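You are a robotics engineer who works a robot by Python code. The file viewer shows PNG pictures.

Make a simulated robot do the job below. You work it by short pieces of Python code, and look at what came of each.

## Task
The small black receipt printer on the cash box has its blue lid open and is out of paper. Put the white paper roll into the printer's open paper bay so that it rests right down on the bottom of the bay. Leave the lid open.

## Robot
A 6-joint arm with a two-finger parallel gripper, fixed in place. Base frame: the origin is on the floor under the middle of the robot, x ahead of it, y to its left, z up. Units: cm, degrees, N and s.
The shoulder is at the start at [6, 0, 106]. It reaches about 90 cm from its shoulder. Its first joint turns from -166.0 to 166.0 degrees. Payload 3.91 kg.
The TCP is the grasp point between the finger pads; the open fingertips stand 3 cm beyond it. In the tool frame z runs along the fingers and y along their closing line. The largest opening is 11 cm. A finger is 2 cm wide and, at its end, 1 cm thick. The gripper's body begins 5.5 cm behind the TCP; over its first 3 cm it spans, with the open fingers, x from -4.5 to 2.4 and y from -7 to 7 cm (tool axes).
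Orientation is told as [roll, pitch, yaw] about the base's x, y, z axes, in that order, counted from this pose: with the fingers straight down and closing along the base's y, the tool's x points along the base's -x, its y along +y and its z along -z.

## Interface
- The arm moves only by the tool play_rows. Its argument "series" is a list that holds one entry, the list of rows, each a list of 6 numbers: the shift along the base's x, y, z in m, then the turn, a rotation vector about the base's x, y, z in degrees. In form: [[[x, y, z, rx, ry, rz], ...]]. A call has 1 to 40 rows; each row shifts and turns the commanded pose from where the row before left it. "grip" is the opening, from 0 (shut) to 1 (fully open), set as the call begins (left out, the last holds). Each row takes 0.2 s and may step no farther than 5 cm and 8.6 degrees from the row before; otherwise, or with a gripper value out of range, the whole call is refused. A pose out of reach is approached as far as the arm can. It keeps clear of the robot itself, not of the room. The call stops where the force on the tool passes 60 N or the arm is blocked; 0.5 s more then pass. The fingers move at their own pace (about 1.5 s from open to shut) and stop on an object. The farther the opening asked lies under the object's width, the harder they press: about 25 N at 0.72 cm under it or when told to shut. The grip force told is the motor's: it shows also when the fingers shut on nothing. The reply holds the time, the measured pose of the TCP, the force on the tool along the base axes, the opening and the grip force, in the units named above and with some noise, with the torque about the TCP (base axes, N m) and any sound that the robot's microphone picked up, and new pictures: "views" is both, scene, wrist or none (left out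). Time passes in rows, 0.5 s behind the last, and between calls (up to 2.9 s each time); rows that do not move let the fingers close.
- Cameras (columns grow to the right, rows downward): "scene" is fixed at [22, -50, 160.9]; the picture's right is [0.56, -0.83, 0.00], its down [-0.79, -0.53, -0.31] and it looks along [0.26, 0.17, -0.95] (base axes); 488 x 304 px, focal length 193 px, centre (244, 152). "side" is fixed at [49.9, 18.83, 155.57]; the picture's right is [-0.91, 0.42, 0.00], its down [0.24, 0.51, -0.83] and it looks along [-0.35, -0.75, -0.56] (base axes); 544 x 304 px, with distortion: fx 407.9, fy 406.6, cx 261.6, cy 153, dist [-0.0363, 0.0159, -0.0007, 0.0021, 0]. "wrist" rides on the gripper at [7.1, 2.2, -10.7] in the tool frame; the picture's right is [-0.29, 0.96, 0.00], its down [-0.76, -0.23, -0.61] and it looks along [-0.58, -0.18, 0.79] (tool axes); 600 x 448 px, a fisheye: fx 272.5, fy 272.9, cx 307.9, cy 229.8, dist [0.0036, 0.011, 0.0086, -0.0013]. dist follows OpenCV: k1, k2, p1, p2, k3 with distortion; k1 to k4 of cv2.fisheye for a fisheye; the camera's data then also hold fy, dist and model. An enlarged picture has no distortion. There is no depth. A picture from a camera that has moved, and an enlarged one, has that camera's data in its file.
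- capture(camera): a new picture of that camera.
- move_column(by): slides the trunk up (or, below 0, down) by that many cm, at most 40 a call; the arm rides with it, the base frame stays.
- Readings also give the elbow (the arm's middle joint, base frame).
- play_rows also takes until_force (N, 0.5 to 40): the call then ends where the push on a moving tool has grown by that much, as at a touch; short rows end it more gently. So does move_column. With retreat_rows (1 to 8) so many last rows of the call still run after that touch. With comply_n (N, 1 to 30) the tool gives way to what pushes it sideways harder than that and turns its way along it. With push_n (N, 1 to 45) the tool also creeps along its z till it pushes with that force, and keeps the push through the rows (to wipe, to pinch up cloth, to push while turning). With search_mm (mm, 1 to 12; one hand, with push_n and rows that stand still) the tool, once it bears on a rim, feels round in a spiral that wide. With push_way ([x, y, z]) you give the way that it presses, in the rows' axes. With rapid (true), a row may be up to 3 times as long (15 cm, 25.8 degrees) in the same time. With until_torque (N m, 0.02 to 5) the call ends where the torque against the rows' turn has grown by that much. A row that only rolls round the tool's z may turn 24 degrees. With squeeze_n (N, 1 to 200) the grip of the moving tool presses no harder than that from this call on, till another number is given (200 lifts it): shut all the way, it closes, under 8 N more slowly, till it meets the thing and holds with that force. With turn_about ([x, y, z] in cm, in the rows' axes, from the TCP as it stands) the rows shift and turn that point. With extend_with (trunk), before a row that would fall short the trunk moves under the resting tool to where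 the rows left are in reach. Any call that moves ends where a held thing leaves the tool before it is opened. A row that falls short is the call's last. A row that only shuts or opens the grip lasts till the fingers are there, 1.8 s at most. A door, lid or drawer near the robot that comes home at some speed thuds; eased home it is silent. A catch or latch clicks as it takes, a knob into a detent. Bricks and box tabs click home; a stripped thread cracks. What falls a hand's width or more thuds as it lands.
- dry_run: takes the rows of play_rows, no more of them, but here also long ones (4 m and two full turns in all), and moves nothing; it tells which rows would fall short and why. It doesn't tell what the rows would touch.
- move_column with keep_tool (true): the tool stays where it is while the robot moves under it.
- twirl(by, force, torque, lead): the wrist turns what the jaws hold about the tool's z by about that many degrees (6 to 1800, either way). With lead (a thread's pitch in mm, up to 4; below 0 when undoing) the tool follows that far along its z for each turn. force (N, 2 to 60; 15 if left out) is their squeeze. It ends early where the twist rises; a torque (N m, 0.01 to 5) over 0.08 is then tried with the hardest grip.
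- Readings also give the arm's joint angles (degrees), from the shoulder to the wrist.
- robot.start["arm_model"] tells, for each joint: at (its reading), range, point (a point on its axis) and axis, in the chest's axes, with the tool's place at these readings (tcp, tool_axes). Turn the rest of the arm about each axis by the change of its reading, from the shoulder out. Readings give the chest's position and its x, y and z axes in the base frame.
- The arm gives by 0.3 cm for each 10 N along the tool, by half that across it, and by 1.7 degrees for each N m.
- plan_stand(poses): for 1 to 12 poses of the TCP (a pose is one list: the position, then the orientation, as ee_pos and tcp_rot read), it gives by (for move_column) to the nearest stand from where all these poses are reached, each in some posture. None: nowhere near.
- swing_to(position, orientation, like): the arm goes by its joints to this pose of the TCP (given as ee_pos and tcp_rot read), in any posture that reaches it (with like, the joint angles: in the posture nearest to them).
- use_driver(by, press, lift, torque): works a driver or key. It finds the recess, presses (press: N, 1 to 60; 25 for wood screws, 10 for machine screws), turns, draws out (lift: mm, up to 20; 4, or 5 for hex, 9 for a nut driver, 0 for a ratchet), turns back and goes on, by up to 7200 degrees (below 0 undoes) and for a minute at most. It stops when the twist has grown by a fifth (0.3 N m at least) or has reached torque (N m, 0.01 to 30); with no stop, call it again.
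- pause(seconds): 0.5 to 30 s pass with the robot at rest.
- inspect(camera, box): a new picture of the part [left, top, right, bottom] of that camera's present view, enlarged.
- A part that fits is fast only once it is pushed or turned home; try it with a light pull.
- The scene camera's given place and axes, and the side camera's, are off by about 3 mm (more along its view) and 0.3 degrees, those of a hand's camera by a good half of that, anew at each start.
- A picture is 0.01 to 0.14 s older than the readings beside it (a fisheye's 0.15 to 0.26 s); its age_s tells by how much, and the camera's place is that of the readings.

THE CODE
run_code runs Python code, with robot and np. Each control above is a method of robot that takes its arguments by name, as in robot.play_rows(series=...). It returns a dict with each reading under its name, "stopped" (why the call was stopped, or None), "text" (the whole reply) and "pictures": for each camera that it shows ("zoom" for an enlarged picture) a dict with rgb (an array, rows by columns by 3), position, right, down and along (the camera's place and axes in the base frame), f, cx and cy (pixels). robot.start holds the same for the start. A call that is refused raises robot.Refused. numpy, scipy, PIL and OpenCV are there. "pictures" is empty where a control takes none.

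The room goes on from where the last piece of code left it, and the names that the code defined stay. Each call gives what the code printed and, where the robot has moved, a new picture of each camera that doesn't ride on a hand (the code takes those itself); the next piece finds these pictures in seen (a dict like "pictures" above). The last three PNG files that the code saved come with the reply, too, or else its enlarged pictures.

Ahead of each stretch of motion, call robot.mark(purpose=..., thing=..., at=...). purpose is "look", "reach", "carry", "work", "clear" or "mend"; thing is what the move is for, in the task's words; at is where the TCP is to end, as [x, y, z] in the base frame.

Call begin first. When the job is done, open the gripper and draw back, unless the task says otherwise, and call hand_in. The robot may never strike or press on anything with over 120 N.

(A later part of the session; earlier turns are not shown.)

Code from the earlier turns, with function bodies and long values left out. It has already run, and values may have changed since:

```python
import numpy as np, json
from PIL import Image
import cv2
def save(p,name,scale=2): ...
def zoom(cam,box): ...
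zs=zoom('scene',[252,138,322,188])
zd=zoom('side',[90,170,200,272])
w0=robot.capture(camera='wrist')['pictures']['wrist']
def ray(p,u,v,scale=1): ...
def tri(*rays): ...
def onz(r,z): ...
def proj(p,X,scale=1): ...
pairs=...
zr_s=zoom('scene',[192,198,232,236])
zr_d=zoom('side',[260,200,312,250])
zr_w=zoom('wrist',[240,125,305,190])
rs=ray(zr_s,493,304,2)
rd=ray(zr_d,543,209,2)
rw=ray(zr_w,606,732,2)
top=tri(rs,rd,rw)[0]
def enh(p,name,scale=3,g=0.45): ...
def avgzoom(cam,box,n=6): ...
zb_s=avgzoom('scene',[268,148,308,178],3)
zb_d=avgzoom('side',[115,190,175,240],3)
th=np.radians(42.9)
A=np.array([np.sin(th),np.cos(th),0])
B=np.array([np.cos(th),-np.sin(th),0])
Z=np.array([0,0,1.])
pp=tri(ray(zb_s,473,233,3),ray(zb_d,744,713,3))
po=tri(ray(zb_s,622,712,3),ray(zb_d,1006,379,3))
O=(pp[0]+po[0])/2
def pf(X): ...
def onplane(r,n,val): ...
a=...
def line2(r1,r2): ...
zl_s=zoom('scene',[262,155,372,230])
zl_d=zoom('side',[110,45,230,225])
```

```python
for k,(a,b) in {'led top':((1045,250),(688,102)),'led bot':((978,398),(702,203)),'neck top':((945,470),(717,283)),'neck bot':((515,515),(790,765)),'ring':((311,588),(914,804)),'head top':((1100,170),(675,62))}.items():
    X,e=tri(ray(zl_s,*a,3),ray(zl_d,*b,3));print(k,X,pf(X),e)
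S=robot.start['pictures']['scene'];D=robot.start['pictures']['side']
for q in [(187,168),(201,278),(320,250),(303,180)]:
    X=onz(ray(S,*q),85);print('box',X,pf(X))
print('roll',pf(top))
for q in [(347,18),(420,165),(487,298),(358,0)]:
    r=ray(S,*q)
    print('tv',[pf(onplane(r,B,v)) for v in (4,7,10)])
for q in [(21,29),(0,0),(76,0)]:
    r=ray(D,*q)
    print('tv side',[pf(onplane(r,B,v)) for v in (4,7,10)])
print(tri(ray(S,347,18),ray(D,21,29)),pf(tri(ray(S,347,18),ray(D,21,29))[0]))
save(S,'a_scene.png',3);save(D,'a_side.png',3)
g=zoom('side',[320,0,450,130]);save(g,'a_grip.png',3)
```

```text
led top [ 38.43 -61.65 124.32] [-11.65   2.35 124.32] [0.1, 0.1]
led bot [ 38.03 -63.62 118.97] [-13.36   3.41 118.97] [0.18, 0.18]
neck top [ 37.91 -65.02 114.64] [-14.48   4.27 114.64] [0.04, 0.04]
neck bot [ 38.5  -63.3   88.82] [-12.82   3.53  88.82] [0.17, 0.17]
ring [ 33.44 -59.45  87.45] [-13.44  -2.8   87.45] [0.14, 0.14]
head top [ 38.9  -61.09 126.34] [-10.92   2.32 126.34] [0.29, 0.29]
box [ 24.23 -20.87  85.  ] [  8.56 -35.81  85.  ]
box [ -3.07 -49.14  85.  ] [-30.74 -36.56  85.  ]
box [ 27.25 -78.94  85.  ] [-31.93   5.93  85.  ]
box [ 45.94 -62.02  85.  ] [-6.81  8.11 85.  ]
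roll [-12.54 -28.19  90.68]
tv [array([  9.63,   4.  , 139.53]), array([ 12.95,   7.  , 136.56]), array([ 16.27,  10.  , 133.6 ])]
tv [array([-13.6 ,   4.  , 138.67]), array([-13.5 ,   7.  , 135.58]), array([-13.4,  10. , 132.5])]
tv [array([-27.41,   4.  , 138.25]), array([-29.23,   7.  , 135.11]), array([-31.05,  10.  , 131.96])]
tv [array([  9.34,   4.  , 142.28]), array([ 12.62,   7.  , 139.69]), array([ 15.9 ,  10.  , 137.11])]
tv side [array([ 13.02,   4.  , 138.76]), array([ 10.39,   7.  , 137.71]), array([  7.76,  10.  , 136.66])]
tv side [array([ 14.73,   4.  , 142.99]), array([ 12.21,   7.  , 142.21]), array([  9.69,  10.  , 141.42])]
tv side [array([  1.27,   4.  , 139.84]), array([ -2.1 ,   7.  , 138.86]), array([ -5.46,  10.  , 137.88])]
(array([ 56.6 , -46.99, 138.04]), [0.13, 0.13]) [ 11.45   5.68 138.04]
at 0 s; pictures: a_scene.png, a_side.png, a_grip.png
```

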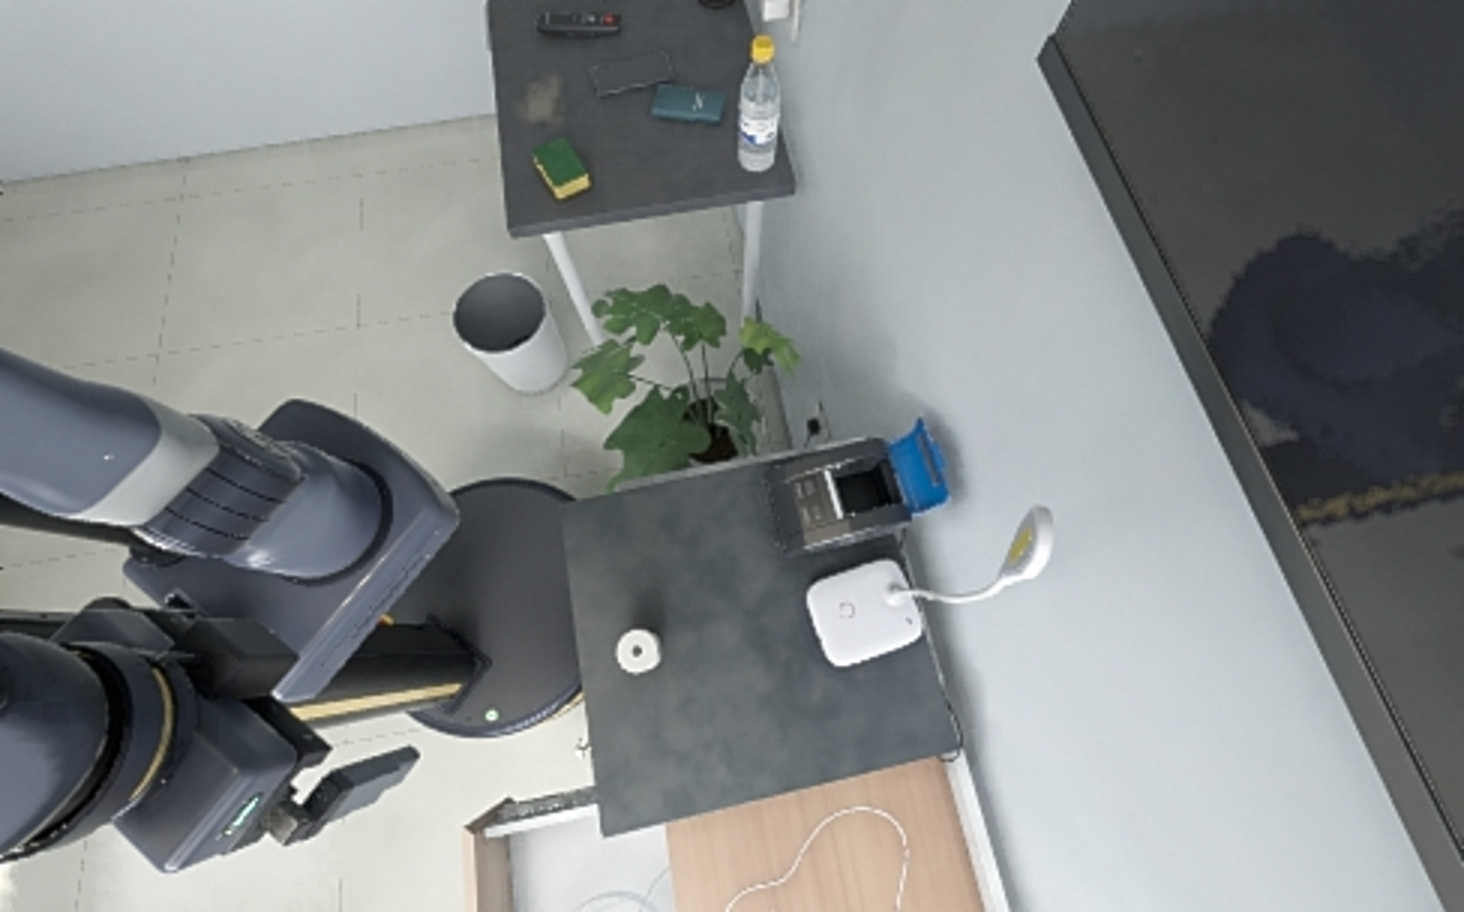

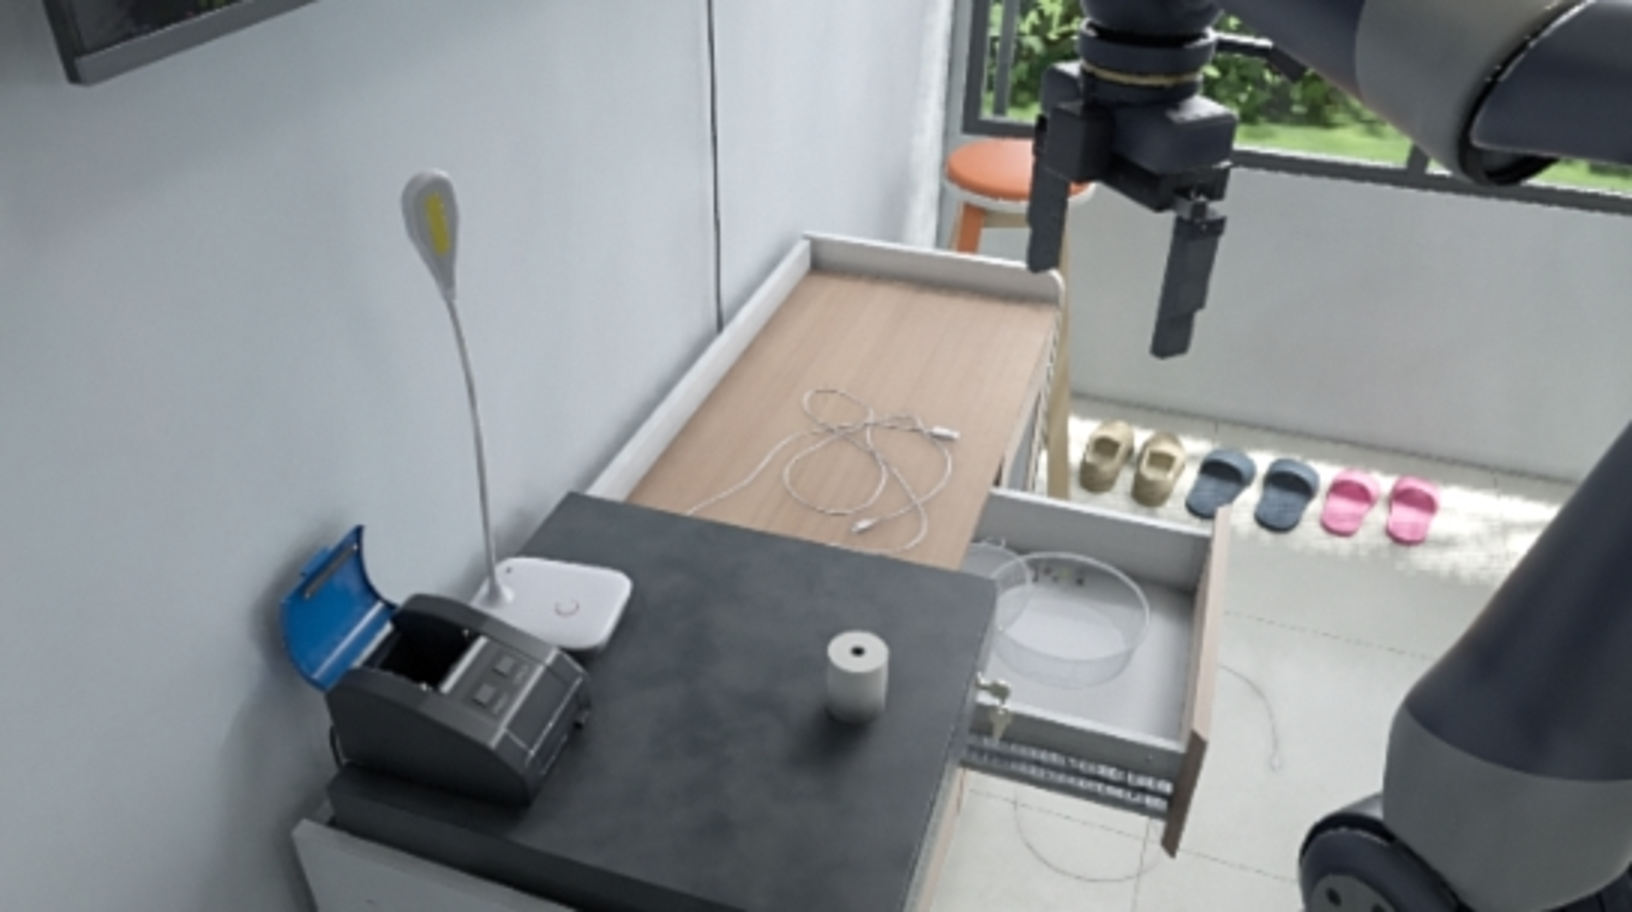

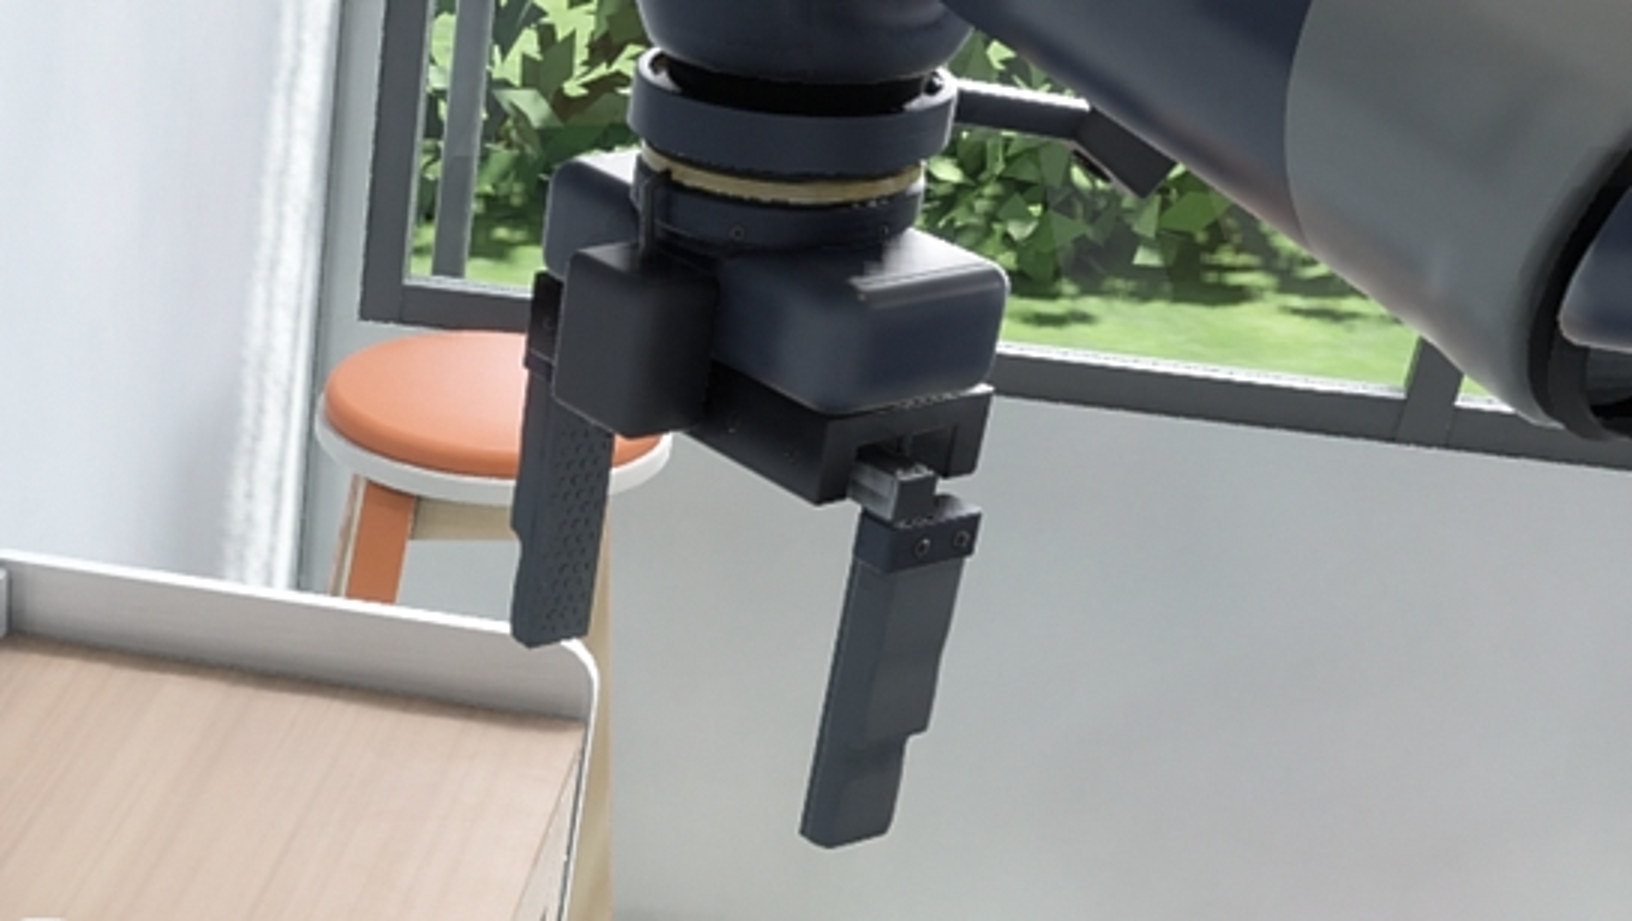

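```python
from scipy.spatial.transform import Rotation as Rot
R0=np.diag([-1.,1,-1])
def Rof(rpy): return Rot.from_euler('xyz',rpy,degrees=True).as_matrix()@R0
def rpyof(R): return Rot.from_matrix(R@R0.T).as_euler('xyz',degrees=True)
P0=np.array(robot.start['ee_pos']);Rs=Rof(robot.start['tcp_rot'])
def tool_plane(r,ax,val):
    o,d=r;o=Rs.T@(o-P0);d=Rs.T@d;t=(val-o[ax])/d[ax];return o+t*d
print('near finger (+y)')
for nm,q,ax,v in [('tip inner -x',(800,832),1,5.5),('tip outer',(828,848),1,6.5),('tip outer +x',(885,835),1,6.5),('step +x low',(906,740),1,6.5),('step +x',(928,728),0,1.0),('step -x',(868,738),0,-1.0),('root +x',(965,560),0,1.1),('root -x',(890,572),0,-1.1),('block +x',(980,512),0,1.2),
   ('rail -x bot',(820,503),2,-5.5),('rail +x bot',(975,470),2,-5.5),('rail top -x',(832,420),0,-1.8),('rail top +x',(992,385),0,1.8),('house -x bot',(835,412),0,-2.3),('house +x',(1006,275),0,2.4),
   ('motor low a',(552,398),0,-4.5),('motor low b',(618,436),0,-4.5),('motor top',(570,255),0,-4.5),('cam',(1150,197),1,2.2),('cam2',(1180,165),1,2.2),('cam3',(1090,100),1,2.2),
   ('far tip',(528,646),1,-5.5),('far tip2',(586,636),1,-5.5),('far tip3',(512,632),1,-6.5),('far step',(520,540),1,-6.5)]:
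    print(nm,tool_plane(ray(g,*q,3),ax,v))
print('wrist view')
for nm,q,ax,v in [('rail L',(235,685),0,1.8),('rail L2',(275,592),2,-5.5),('rail R',(1030,550),0,1.8),('rail R2',(965,452),2,-5.5),('house L',(188,830),0,2.4),('house R',(1125,770),0,2.4),('tipL',(424,402),1,-5.5),('tipL2',(405,405),0,1.0),('tipR',(803,297),1,5.5),('tipR2',(832,296),0,1.0)]:
    print(nm,tool_plane(ray(w0,*q,2),ax,v))
g2=zoom('side',[372,60,420,124]);save(g2,'a_grip.png',3)
g3=zoom('scene',[80,235,150,295]);save(g3,'a_grip2.png',3)
g4=zoom('wrist',[385,135,525,275]);save(g4,'a_grip3.png',2)
```

```text
near finger (+y)
tip inner -x [-0.71  5.5   3.11]
tip outer [-0.71  6.5   3.03]
tip outer +x [1.   6.5  3.09]
step +x low [1.03 6.5  0.58]
step +x [ 1.    7.12 -0.03]
step -x [-1.    7.35 -0.32]
root +x [ 1.1   7.04 -4.13]
root -x [-1.1   7.11 -4.29]
block +x [ 1.2   7.08 -5.27]
rail -x bot [-2.06  5.61 -5.5 ]
rail +x bot [ 2.32  5.6  -5.5 ]
rail top -x [-1.8   5.24 -7.23]
rail top +x [ 1.8   6.07 -7.72]
house -x bot [-2.3   5.82 -7.69]
house +x [ 2.4   5.22 -9.82]
motor low a [-4.5  -1.08 -5.99]
motor low b [-4.5   1.48 -5.98]
motor top [-4.5  -1.07 -9.36]
cam [ 9.51  2.2  -9.75]
cam2 [ 10.23   2.2  -10.4 ]
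cam3 [  6.93   2.2  -12.27]
far tip [-0.88 -5.5   2.98]
far tip2 [ 1.01 -5.5   3.07]
far tip3 [-0.69 -6.5   3.04]
far step [-0.8  -6.5   0.36]
wrist view
rail L [ 1.8  -6.14 -7.16]
rail L2 [ 2.25 -5.54 -5.5 ]
rail R [ 1.8   5.73 -7.12]
rail R2 [ 2.09  5.58 -5.5 ]
house L [ 2.4  -4.93 -9.88]
house R [ 2.4   5.07 -9.96]
tipL [ 1.07 -5.5   2.56]
tipL2 [ 1.   -6.38  2.96]
tipR [1.12 5.5  2.55]
tipR2 [1.   6.29 2.5 ]
at 0 s; pictures: a_grip.png, a_grip2.png, a_grip3.png
```

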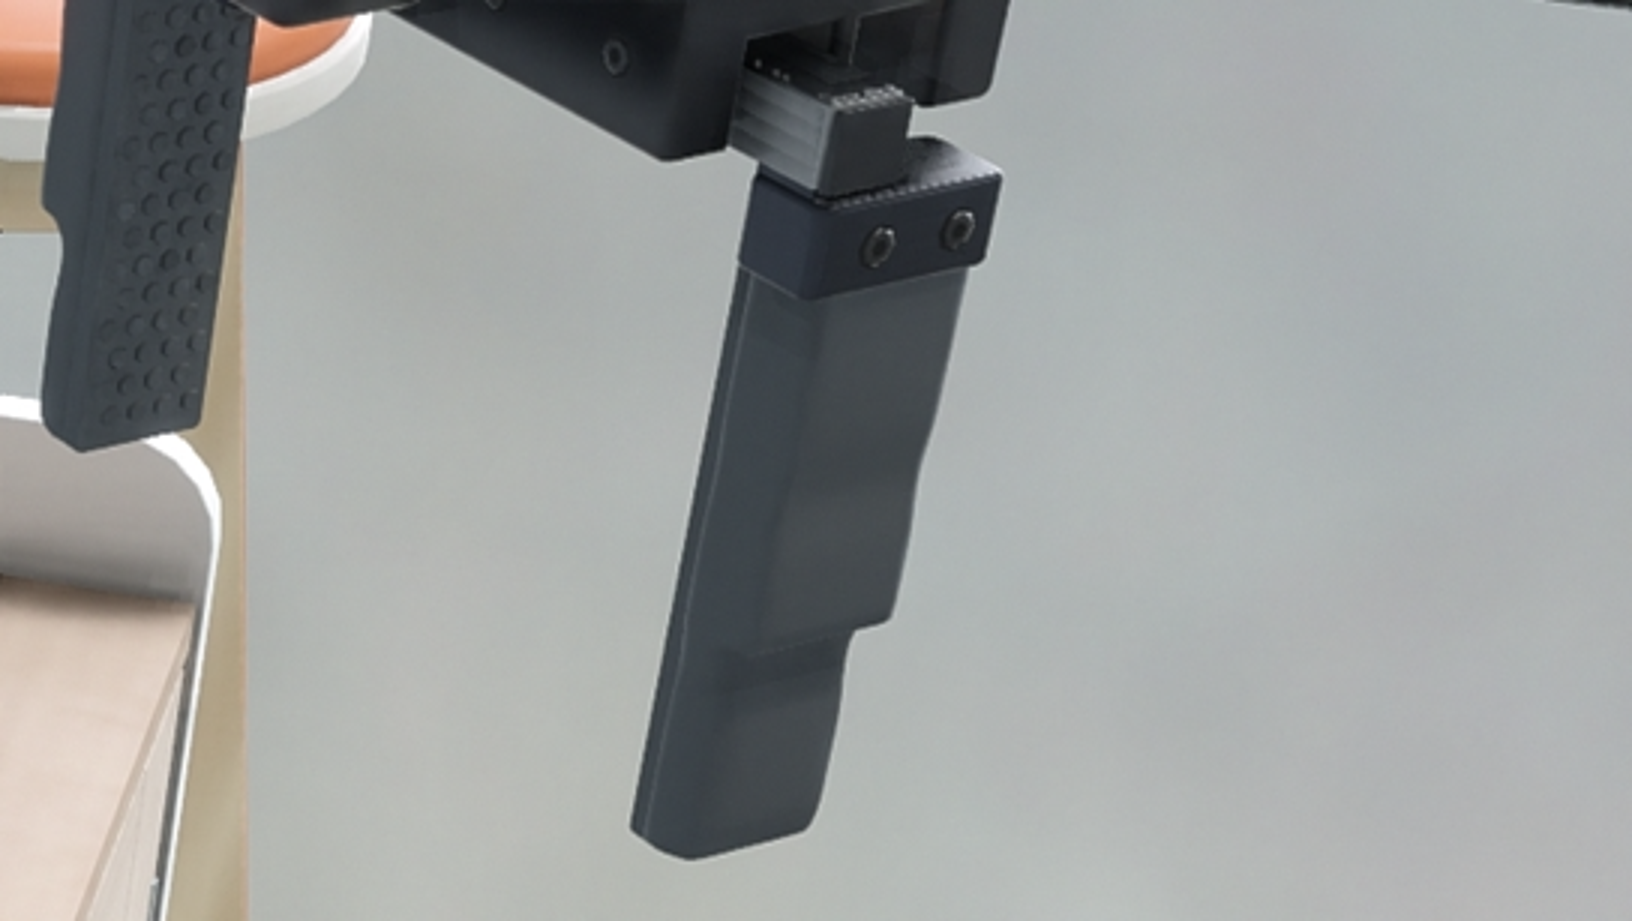

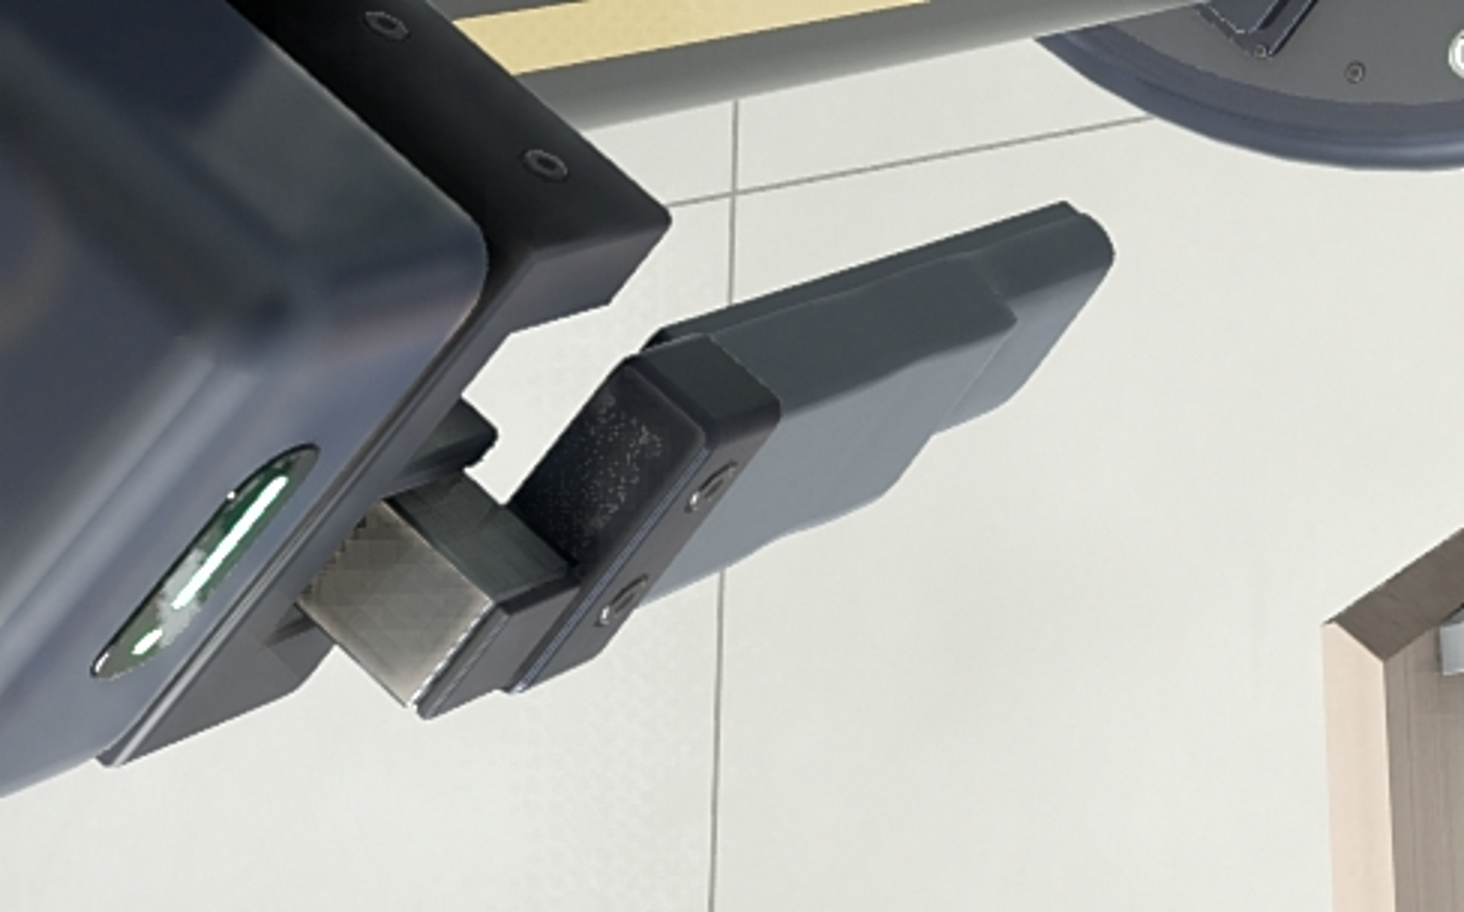

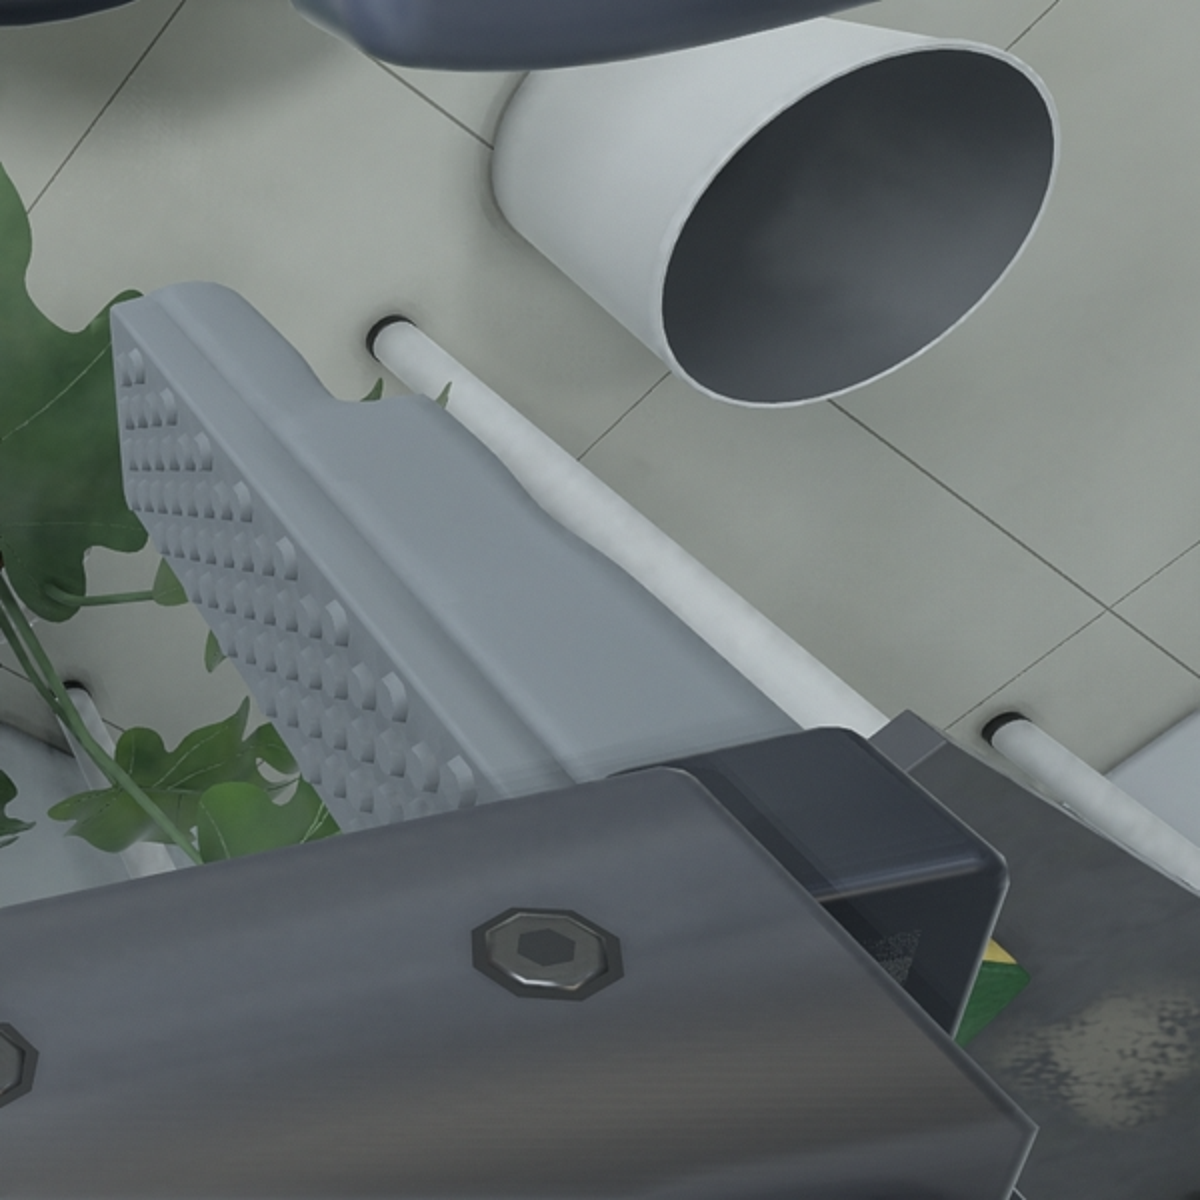

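```python
from scipy.optimize import least_squares
from scipy.spatial.transform import Slerp
am=robot.start['arm_model'];q0=np.array(am['at']);C0=np.array(robot.start['chest position'])
JP=np.array(am['point']);JA=np.array(am['axis']);TA=np.array(am['tool_axes']).T;TP=np.array(am['tcp'])
idx=[0,1,3,4,5,6]
def fk(q,cz=0):
    R=np.eye(3);t=np.zeros(3);pts=[]
    for i in range(7):
        pts.append(R@JP[i]+t)
        if i==2: continue
        Ri=Rot.from_rotvec(JA[i]/np.linalg.norm(JA[i])*np.radians(q[i]-q0[i])).as_matrix()
        t=R@(JP[i]-Ri@JP[i])+t;R=R@Ri
    c=C0+[0,0,cz]
    return R@TP+t+c,R@TA,np.array(pts)+c
def ik(P,R,qi,cz=0):
    def f(x):
        q=np.zeros(7);q[idx]=x;p,r,_=fk(q,cz)
        return np.r_[p-P,20*Rot.from_matrix(r@R.T).as_rotvec()]
    s=least_squares(f,np.array(qi)[idx]);q=np.zeros(7);q[idx]=s.x
    return q,np.linalg.norm(s.fun)
def Rgrasp(psi,al):
    h=np.array([np.cos(np.radians(psi)),np.sin(np.radians(psi)),0]);a=np.radians(al)
    z=h*np.sin(a)-Z*np.cos(a);x=-Z*np.sin(a)-h*np.cos(a)
    return np.stack([x,np.cross(z,x),z],1)
def Rbay(al,be):
    a=np.radians(al);z=-Z*np.sin(a)-A*np.cos(a);x=-A*np.sin(a)+Z*np.cos(a)
    R=np.stack([x,np.cross(z,x),z],1)
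    Q=Rot.from_rotvec(A*np.radians(be)).as_matrix()
    if (Q@(-Z))@B<0: Q=Q.T
    return Q@R
def bf(a,b,z): return O+a*A+b*B+z*Z
rollc=np.array([15.45,-41.5,87.83])
for al in (50,55,60):
  for psi in (-30,-15,0,20,47):
    Rg=Rgrasp(psi,al);Pg=rollc-2.5*Rg[:,2]
    Rb=Rbay(al,12);Pb=bf(0,3,92.2)-2.5*Rb[:,2]
    q=q0.copy();qs=[]
    for (Pa,Ra,Pc,Rc) in ((P0,Rs,Pg,Rg),(Pg,Rg,Pb,Rb)):
        sl=Slerp([0,1],Rot.from_matrix([Ra,Rc]))
        for s in np.linspace(0,1,9)[1:]:
            q,e=ik(Pa+(Pc-Pa)*s,sl(s).as_matrix(),q);qs.append(q)
    print(al,psi,qs[7].round(),qs[15].round(),'minJ6',np.abs(np.array(qs)[:,5]).min().round(),'turn',np.degrees(Rot.from_matrix(Rg@Rs.T).magnitude()).round(),np.degrees(Rot.from_matrix(Rb@Rg.T).magnitude()).round())
print(fk(qs[7])[2],pf(fk(qs[15])[2][5]),pf(fk(qs[15])[2][3]))
```

```text
50 -30 [ 100.   43.    0.  114.   88.   46. -148.] [ 40.  66.   0.  44. -44.  68. -66.] minJ6 19.0 turn 58.0 107.0
50 -15 [ 102.   46.    0.  105.   70.   54. -143.] [ 40.  66.   0.  44. -44.  68. -66.] minJ6 28.0 turn 52.0 100.0
50 0 [ 101.   49.    0.   96.   57.   64. -141.] [ 40.  66.   0.  44. -44.  68. -66.] minJ6 36.0 turn 50.0 95.0
50 20 [  99.   54.    0.   84.   44.   77. -143.] [ 40.  66.   0.  44. -44.  68. -66.] minJ6 44.0 turn 54.0 91.0
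50 47 [  93.   61.    0.   68.   30.   93. -150.] [ 40.  66.   0.  44. -44.  68. -66.] minJ6 52.0 turn 68.0 91.0
55 -30 [ 102.   45.    0.  114.   92.   51. -155.] [ 41.  64.   0.  44. -39.  66. -70.] minJ6 21.0 turn 62.0 107.0
55 -15 [ 104.   48.    0.  105.   74.   59. -148.] [ 41.  64.   0.  44. -39.  66. -70.] minJ6 29.0 turn 57.0 100.0
55 0 [ 103.   52.    0.   95.   60.   68. -145.] [ 41.  64.   0.  44. -39.  66. -70.] minJ6 37.0 turn 55.0 95.0
55 20 [ 100.   57.    0.   82.   46.   81. -145.] [ 41.  64.   0.  44. -39.  66. -70.] minJ6 45.0 turn 58.0 91.0
55 47 [  94.   64.    0.   66.   32.   97. -150.] [ 41.  64.   0.  44. -39.  66. -70.] minJ6 53.0 turn 71.0 91.0
60 -30 [ 104.   48.    0.  114.   95.   57. -160.] [ 43.  63.   0.  45. -34.  64. -74.] minJ6 22.0 turn 66.0 107.0
60 -15 [ 105.   51.    0.  104.   76.   63. -152.] [ 43.  63.   0.  45. -34.  64. -74.] minJ6 30.0 turn 62.0 100.0
60 0 [ 104.   54.    0.   94.   62.   72. -148.] [ 43.  63.   0.  45. -34.  64. -74.] minJ6 38.0 turn 60.0 95.0
60 20 [ 101.   59.    0.   80.   48.   85. -146.] [ 43.  63.   0.  45. -34.  64. -74.] minJ6 46.0 turn 63.0 91.0
60 47 [  94.   67.    0.   63.   34.  102. -151.] [ 43.  63.   0.  45. -34.  64. -74.] minJ6 54.0 turn 75.0 91.0
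[[  6.14   0.01  89.28]
 [  6.14   0.01 105.84]
 [  5.38 -10.   110.17]
 [  3.7  -32.13 123.03]
 [  3.21 -38.5  113.86]
 [  1.87 -56.07  99.33]
 [  6.   -51.64  95.83]] [ 11.5   -1.14 111.68] [ 11.52 -32.15 124.97]
at 0 s; pictures: none, as the robot has not moved
```

```python
from math import comb
def bez(C,s):
    n=len(C)-1;return sum(comb(n,i)*(1-s)**(n-i)*s**i*np.array(C[i],float) for i in range(n+1))
def ease(t): return 0.5*(1-np.cos(np.pi*t))*0.75+0.25*t
def path(C,Ra,Rb,n,r0=0,r1=1):
    sl=Slerp([0,1],Rot.from_matrix([Ra,Rb]));out=[]
    for t in np.linspace(0,1,n+1):
        u=np.clip((t-r0)/(r1-r0),0,1)
        out.append((bez(C,ease(t)),sl(np.clip(ease(u),0,1)).as_matrix()))
    return out
def rows(ps):
    rr=[list(map(float,np.r_[(b[0]-a[0])/100,np.degrees(Rot.from_matrix(b[1]@a[1].T).as_rotvec())])) for a,b in zip(ps[:-1],ps[1:])]
    r=np.array(rr);print(len(rr),'rows, max step',np.linalg.norm(r[:,:3],axis=1).max()*100,np.linalg.norm(r[:,3:],axis=1).max())
    return rr
def pose(r): return np.array(r['ee_pos'],float),Rof(r['tcp_rot'])
AL=55
Rg=Rgrasp(5,AL);Pg=rollc-2.5*Rg[:,2]
Ppre=Pg-5*Rg[:,2]+[0,0,1.0]
ps=path([P0,P0+[0,-4,-12],Ppre-4*Rg[:,2]+[0,0,6],Ppre],Rs,Rg,14,0,0.95)
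rr=rows(ps)
print(Ppre,rpyof(Rg))
print(robot.dry_run(series=[rr])['text'])
for be in (8,12,15):
    Rb=Rbay(AL,be);Pb=bf(0,3,92.2)-2.5*Rb[:,2]
    sg=np.sign(Rb[:,1]@B);print('be',be,'rear is y',sg)
    for nm,v in {'body rear hi':(2.3,5.7*sg,-5.5),'body rear lo':(-2.3,5.7*sg,-5.5),'rear tip':(-1,2.25*sg,3),'rear tip out':(-1,3.25*sg,3),'front tip out':(-1,-3.25*sg,3),'front step':(-1,-3.75*sg,0),'front step0':(-1,-3.25*sg,0.4),'motor':(-4.5,0,-5.9),'cam':(10,2.2,-10)}.items():
        print('  ',nm,pf(Pb+Rb@np.array(v)))
print('cam at grasp',Pg+Rg@np.array([10.2,2.2,-10.4]),pf(Pg+Rg@np.array([10.2,2.2,-10.4])),'tip',Pg+Rg@np.array([1,0,3]))
```

```text
14 rows, max step 3.6565723960545604 5.912813707665171
[  9.33 -42.04  93.13] [  0. -55.   5.]
every row is in reach
be 8 rear is y -1.0
   body rear hi [  2.7    7.55 100.79]
   body rear lo [ 6.47  7.92 98.18]
   rear tip [ 0.53  5.36 91.54]
   rear tip out [ 0.53  6.36 91.68]
   front tip out [ 0.53 -0.08 90.77]
   front step [ 2.25 -0.92 93.14]
   front step0 [ 2.02 -0.38 92.88]
   motor [ 8.5   2.4  96.46]
   cam [ -1.02  -1.4  107.71]
be 12 rear is y -1.0
   body rear hi [  2.7    6.94 101.09]
   body rear lo [ 6.47  7.49 98.5 ]
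   rear tip [ 0.53  5.41 91.71]
   rear tip out [ 0.53  6.38 91.91]
   front tip out [ 0.53  0.03 90.56]
   front step [ 2.25 -0.97 92.86]
   front step0 [ 2.02 -0.42 92.65]
   motor [ 8.5   2.11 96.41]
   cam [ -1.02  -2.47 107.37]
be 15 rear is y -1.0
   body rear hi [  2.7    6.47 101.28]
   body rear lo [ 6.47  7.15 98.73]
   rear tip [ 0.53  5.43 91.83]
   rear tip out [ 0.53  6.39 92.09]
   front tip out [ 0.53  0.12 90.41]
   front step [ 2.25 -1.   92.65]
   front step0 [ 2.02 -0.44 92.47]
   motor [ 8.5   1.89 96.35]
   cam [ -1.02  -3.26 107.06]
cam at grasp [ -1.1  -40.74  86.87] [-23.24 -40.83  86.87] tip [ 15.29 -41.51  86.72]
at 0 s; pictures: scene, side
```

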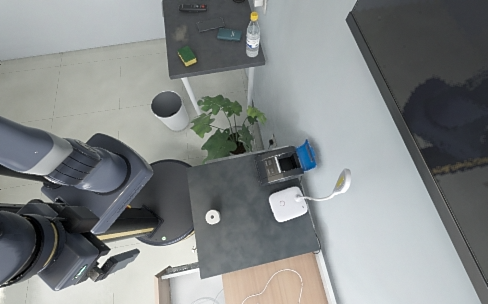

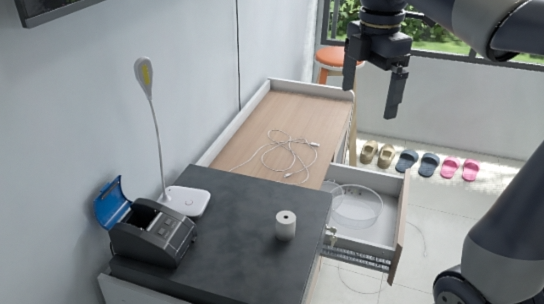

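```python
robot.mark(purpose='reach',thing='white paper roll',at=[float(v) for v in Pg])
r=robot.play_rows(series=[rr],grip=0.68,views='wrist')
print(r['text'])
w1=robot.capture(camera='wrist')['pictures']['wrist'];save(w1,'a_wrist.png',2)
z1d=zoom('side',[255,170,375,260]);save(z1d,'a_side.png',3)
z1s=zoom('scene',[170,190,240,250]);save(z1s,'a_scene.png',3)
```

```text
time_s: 3.6
ee_pos: [9.3, -42.13, 93.21]
tcp_rot: [0.2, -54.8, 4.9]
ft_force: [-0.2, -0.1, -0.3]
ft_torque: [-0.01, -0.03, 0.0]
gripper_width: 7.5
finger_force: 0.1
joint angles: [107.0, 48.9, 0.0, 89.4, 51.0, 76.9, -140.7]
elbow: [-1.42, -24.16, 132.2]
joints allow a turn about the tool's z of: [310.0, -30.0]
trunk travel left (down, up): [-50.0, 9.0]
chest position: [0.02, -0.05, 105.89]
chest axes: [[1.0, 0.0, 0.0006], [0.0, 1.0, 0.0007], [-0.0006, -0.0007, 1.0]]
at 4 s; pictures: scene, side, a_wrist.png, a_side.png, a_scene.png
```

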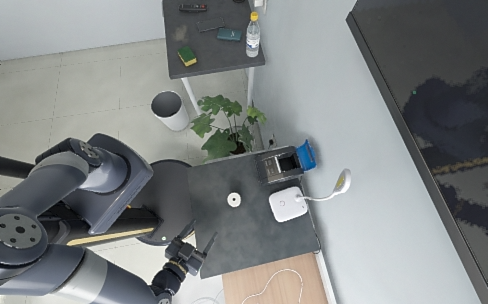

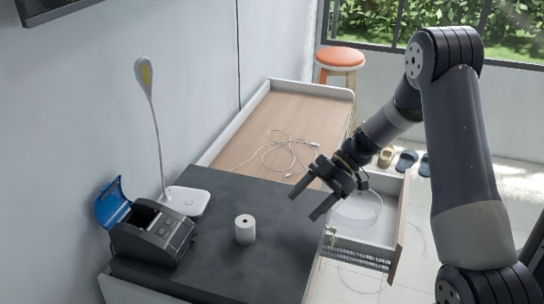

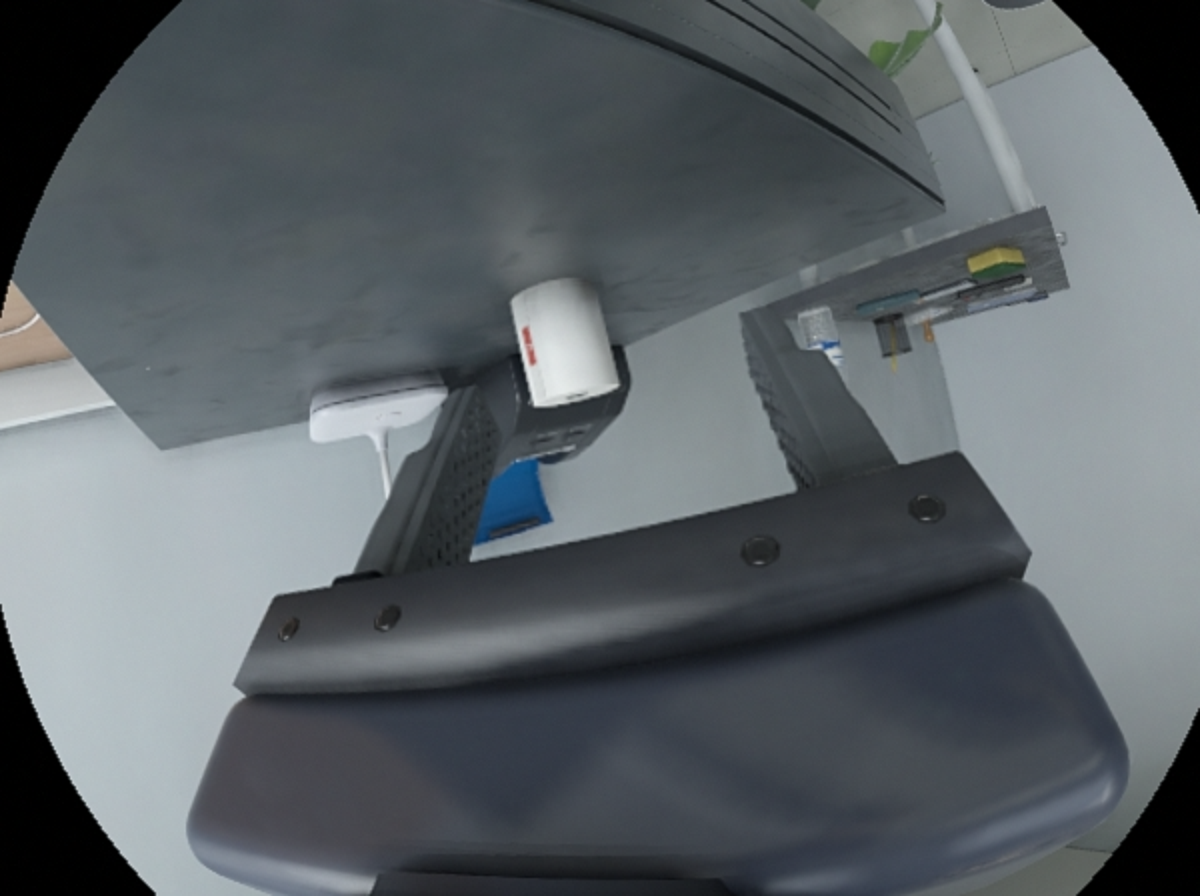

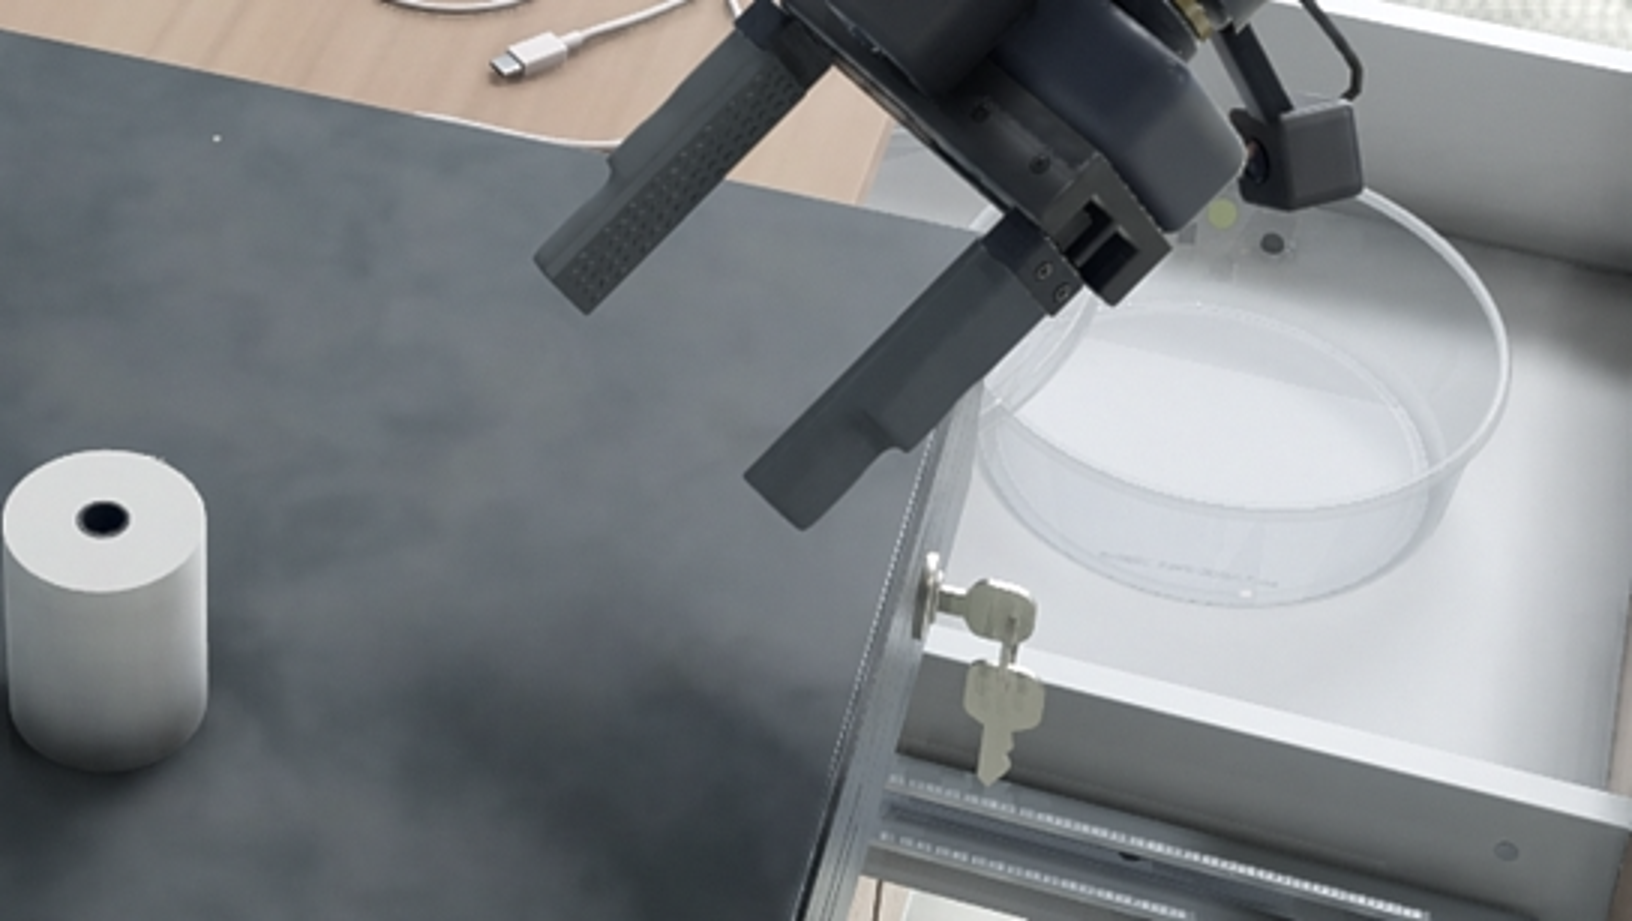

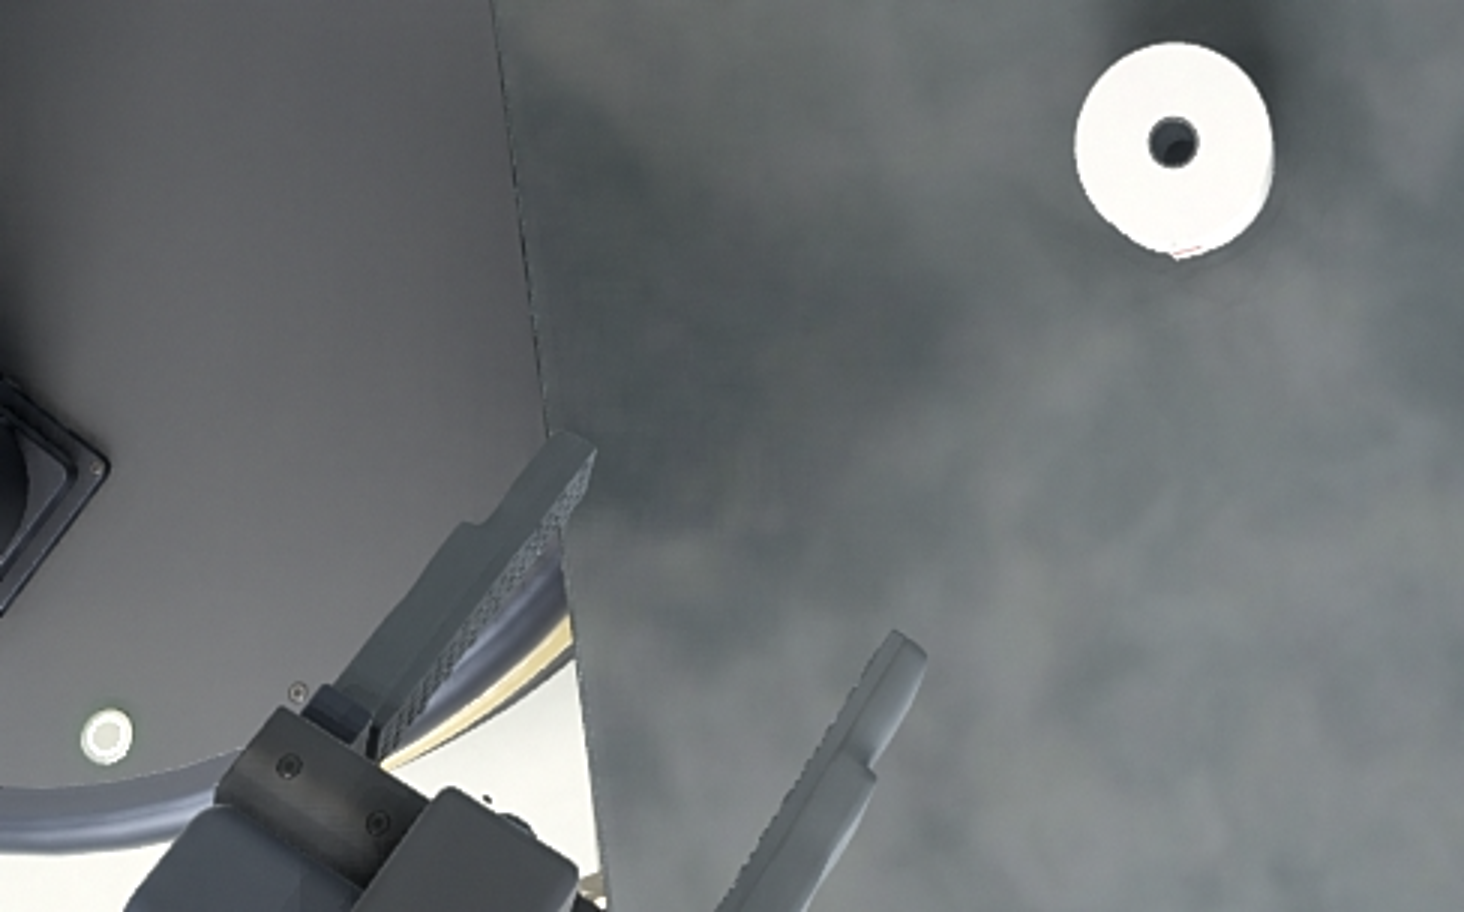

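```python
print(tri(ray(z1s,1174,142,3),ray(z1d,103,519,3)))
r2s=zoom('scene',[214,181,254,219]);r2d=zoom('side',[219,203,271,253]);r2w=zoom('wrist',[245,130,325,210])
save(r2s,'a_scene.png',2);save(r2d,'a_side.png',2);save(r2w,'a_wrist.png',2)
zs2=zoom('scene',[252,138,322,188]);zd2=zoom('side',[90,170,200,272])
for a_,b_ in ((zs,zs2),(zd,zd2)):
    ga=cv2.cvtColor(a_['rgb'],cv2.COLOR_RGB2GRAY).astype(np.float32);gb=cv2.cvtColor(b_['rgb'],cv2.COLOR_RGB2GRAY).astype(np.float32)
    print('printer shift px',cv2.phaseCorrelate(ga,gb),np.abs(ga-gb).mean())
```

```text
(array([ 24.56, -44.11,  90.75]), [0.08, 0.08])
printer shift px ((-0.0023412935349824693, -0.006279608694711669), 0.980025691986084) 1.833794
printer shift px ((-0.000785161200155926, 0.0054661636129083035), 0.9732485533174541) 2.3985617
at 4 s; pictures: a_scene.png, a_side.png, a_wrist.png
```

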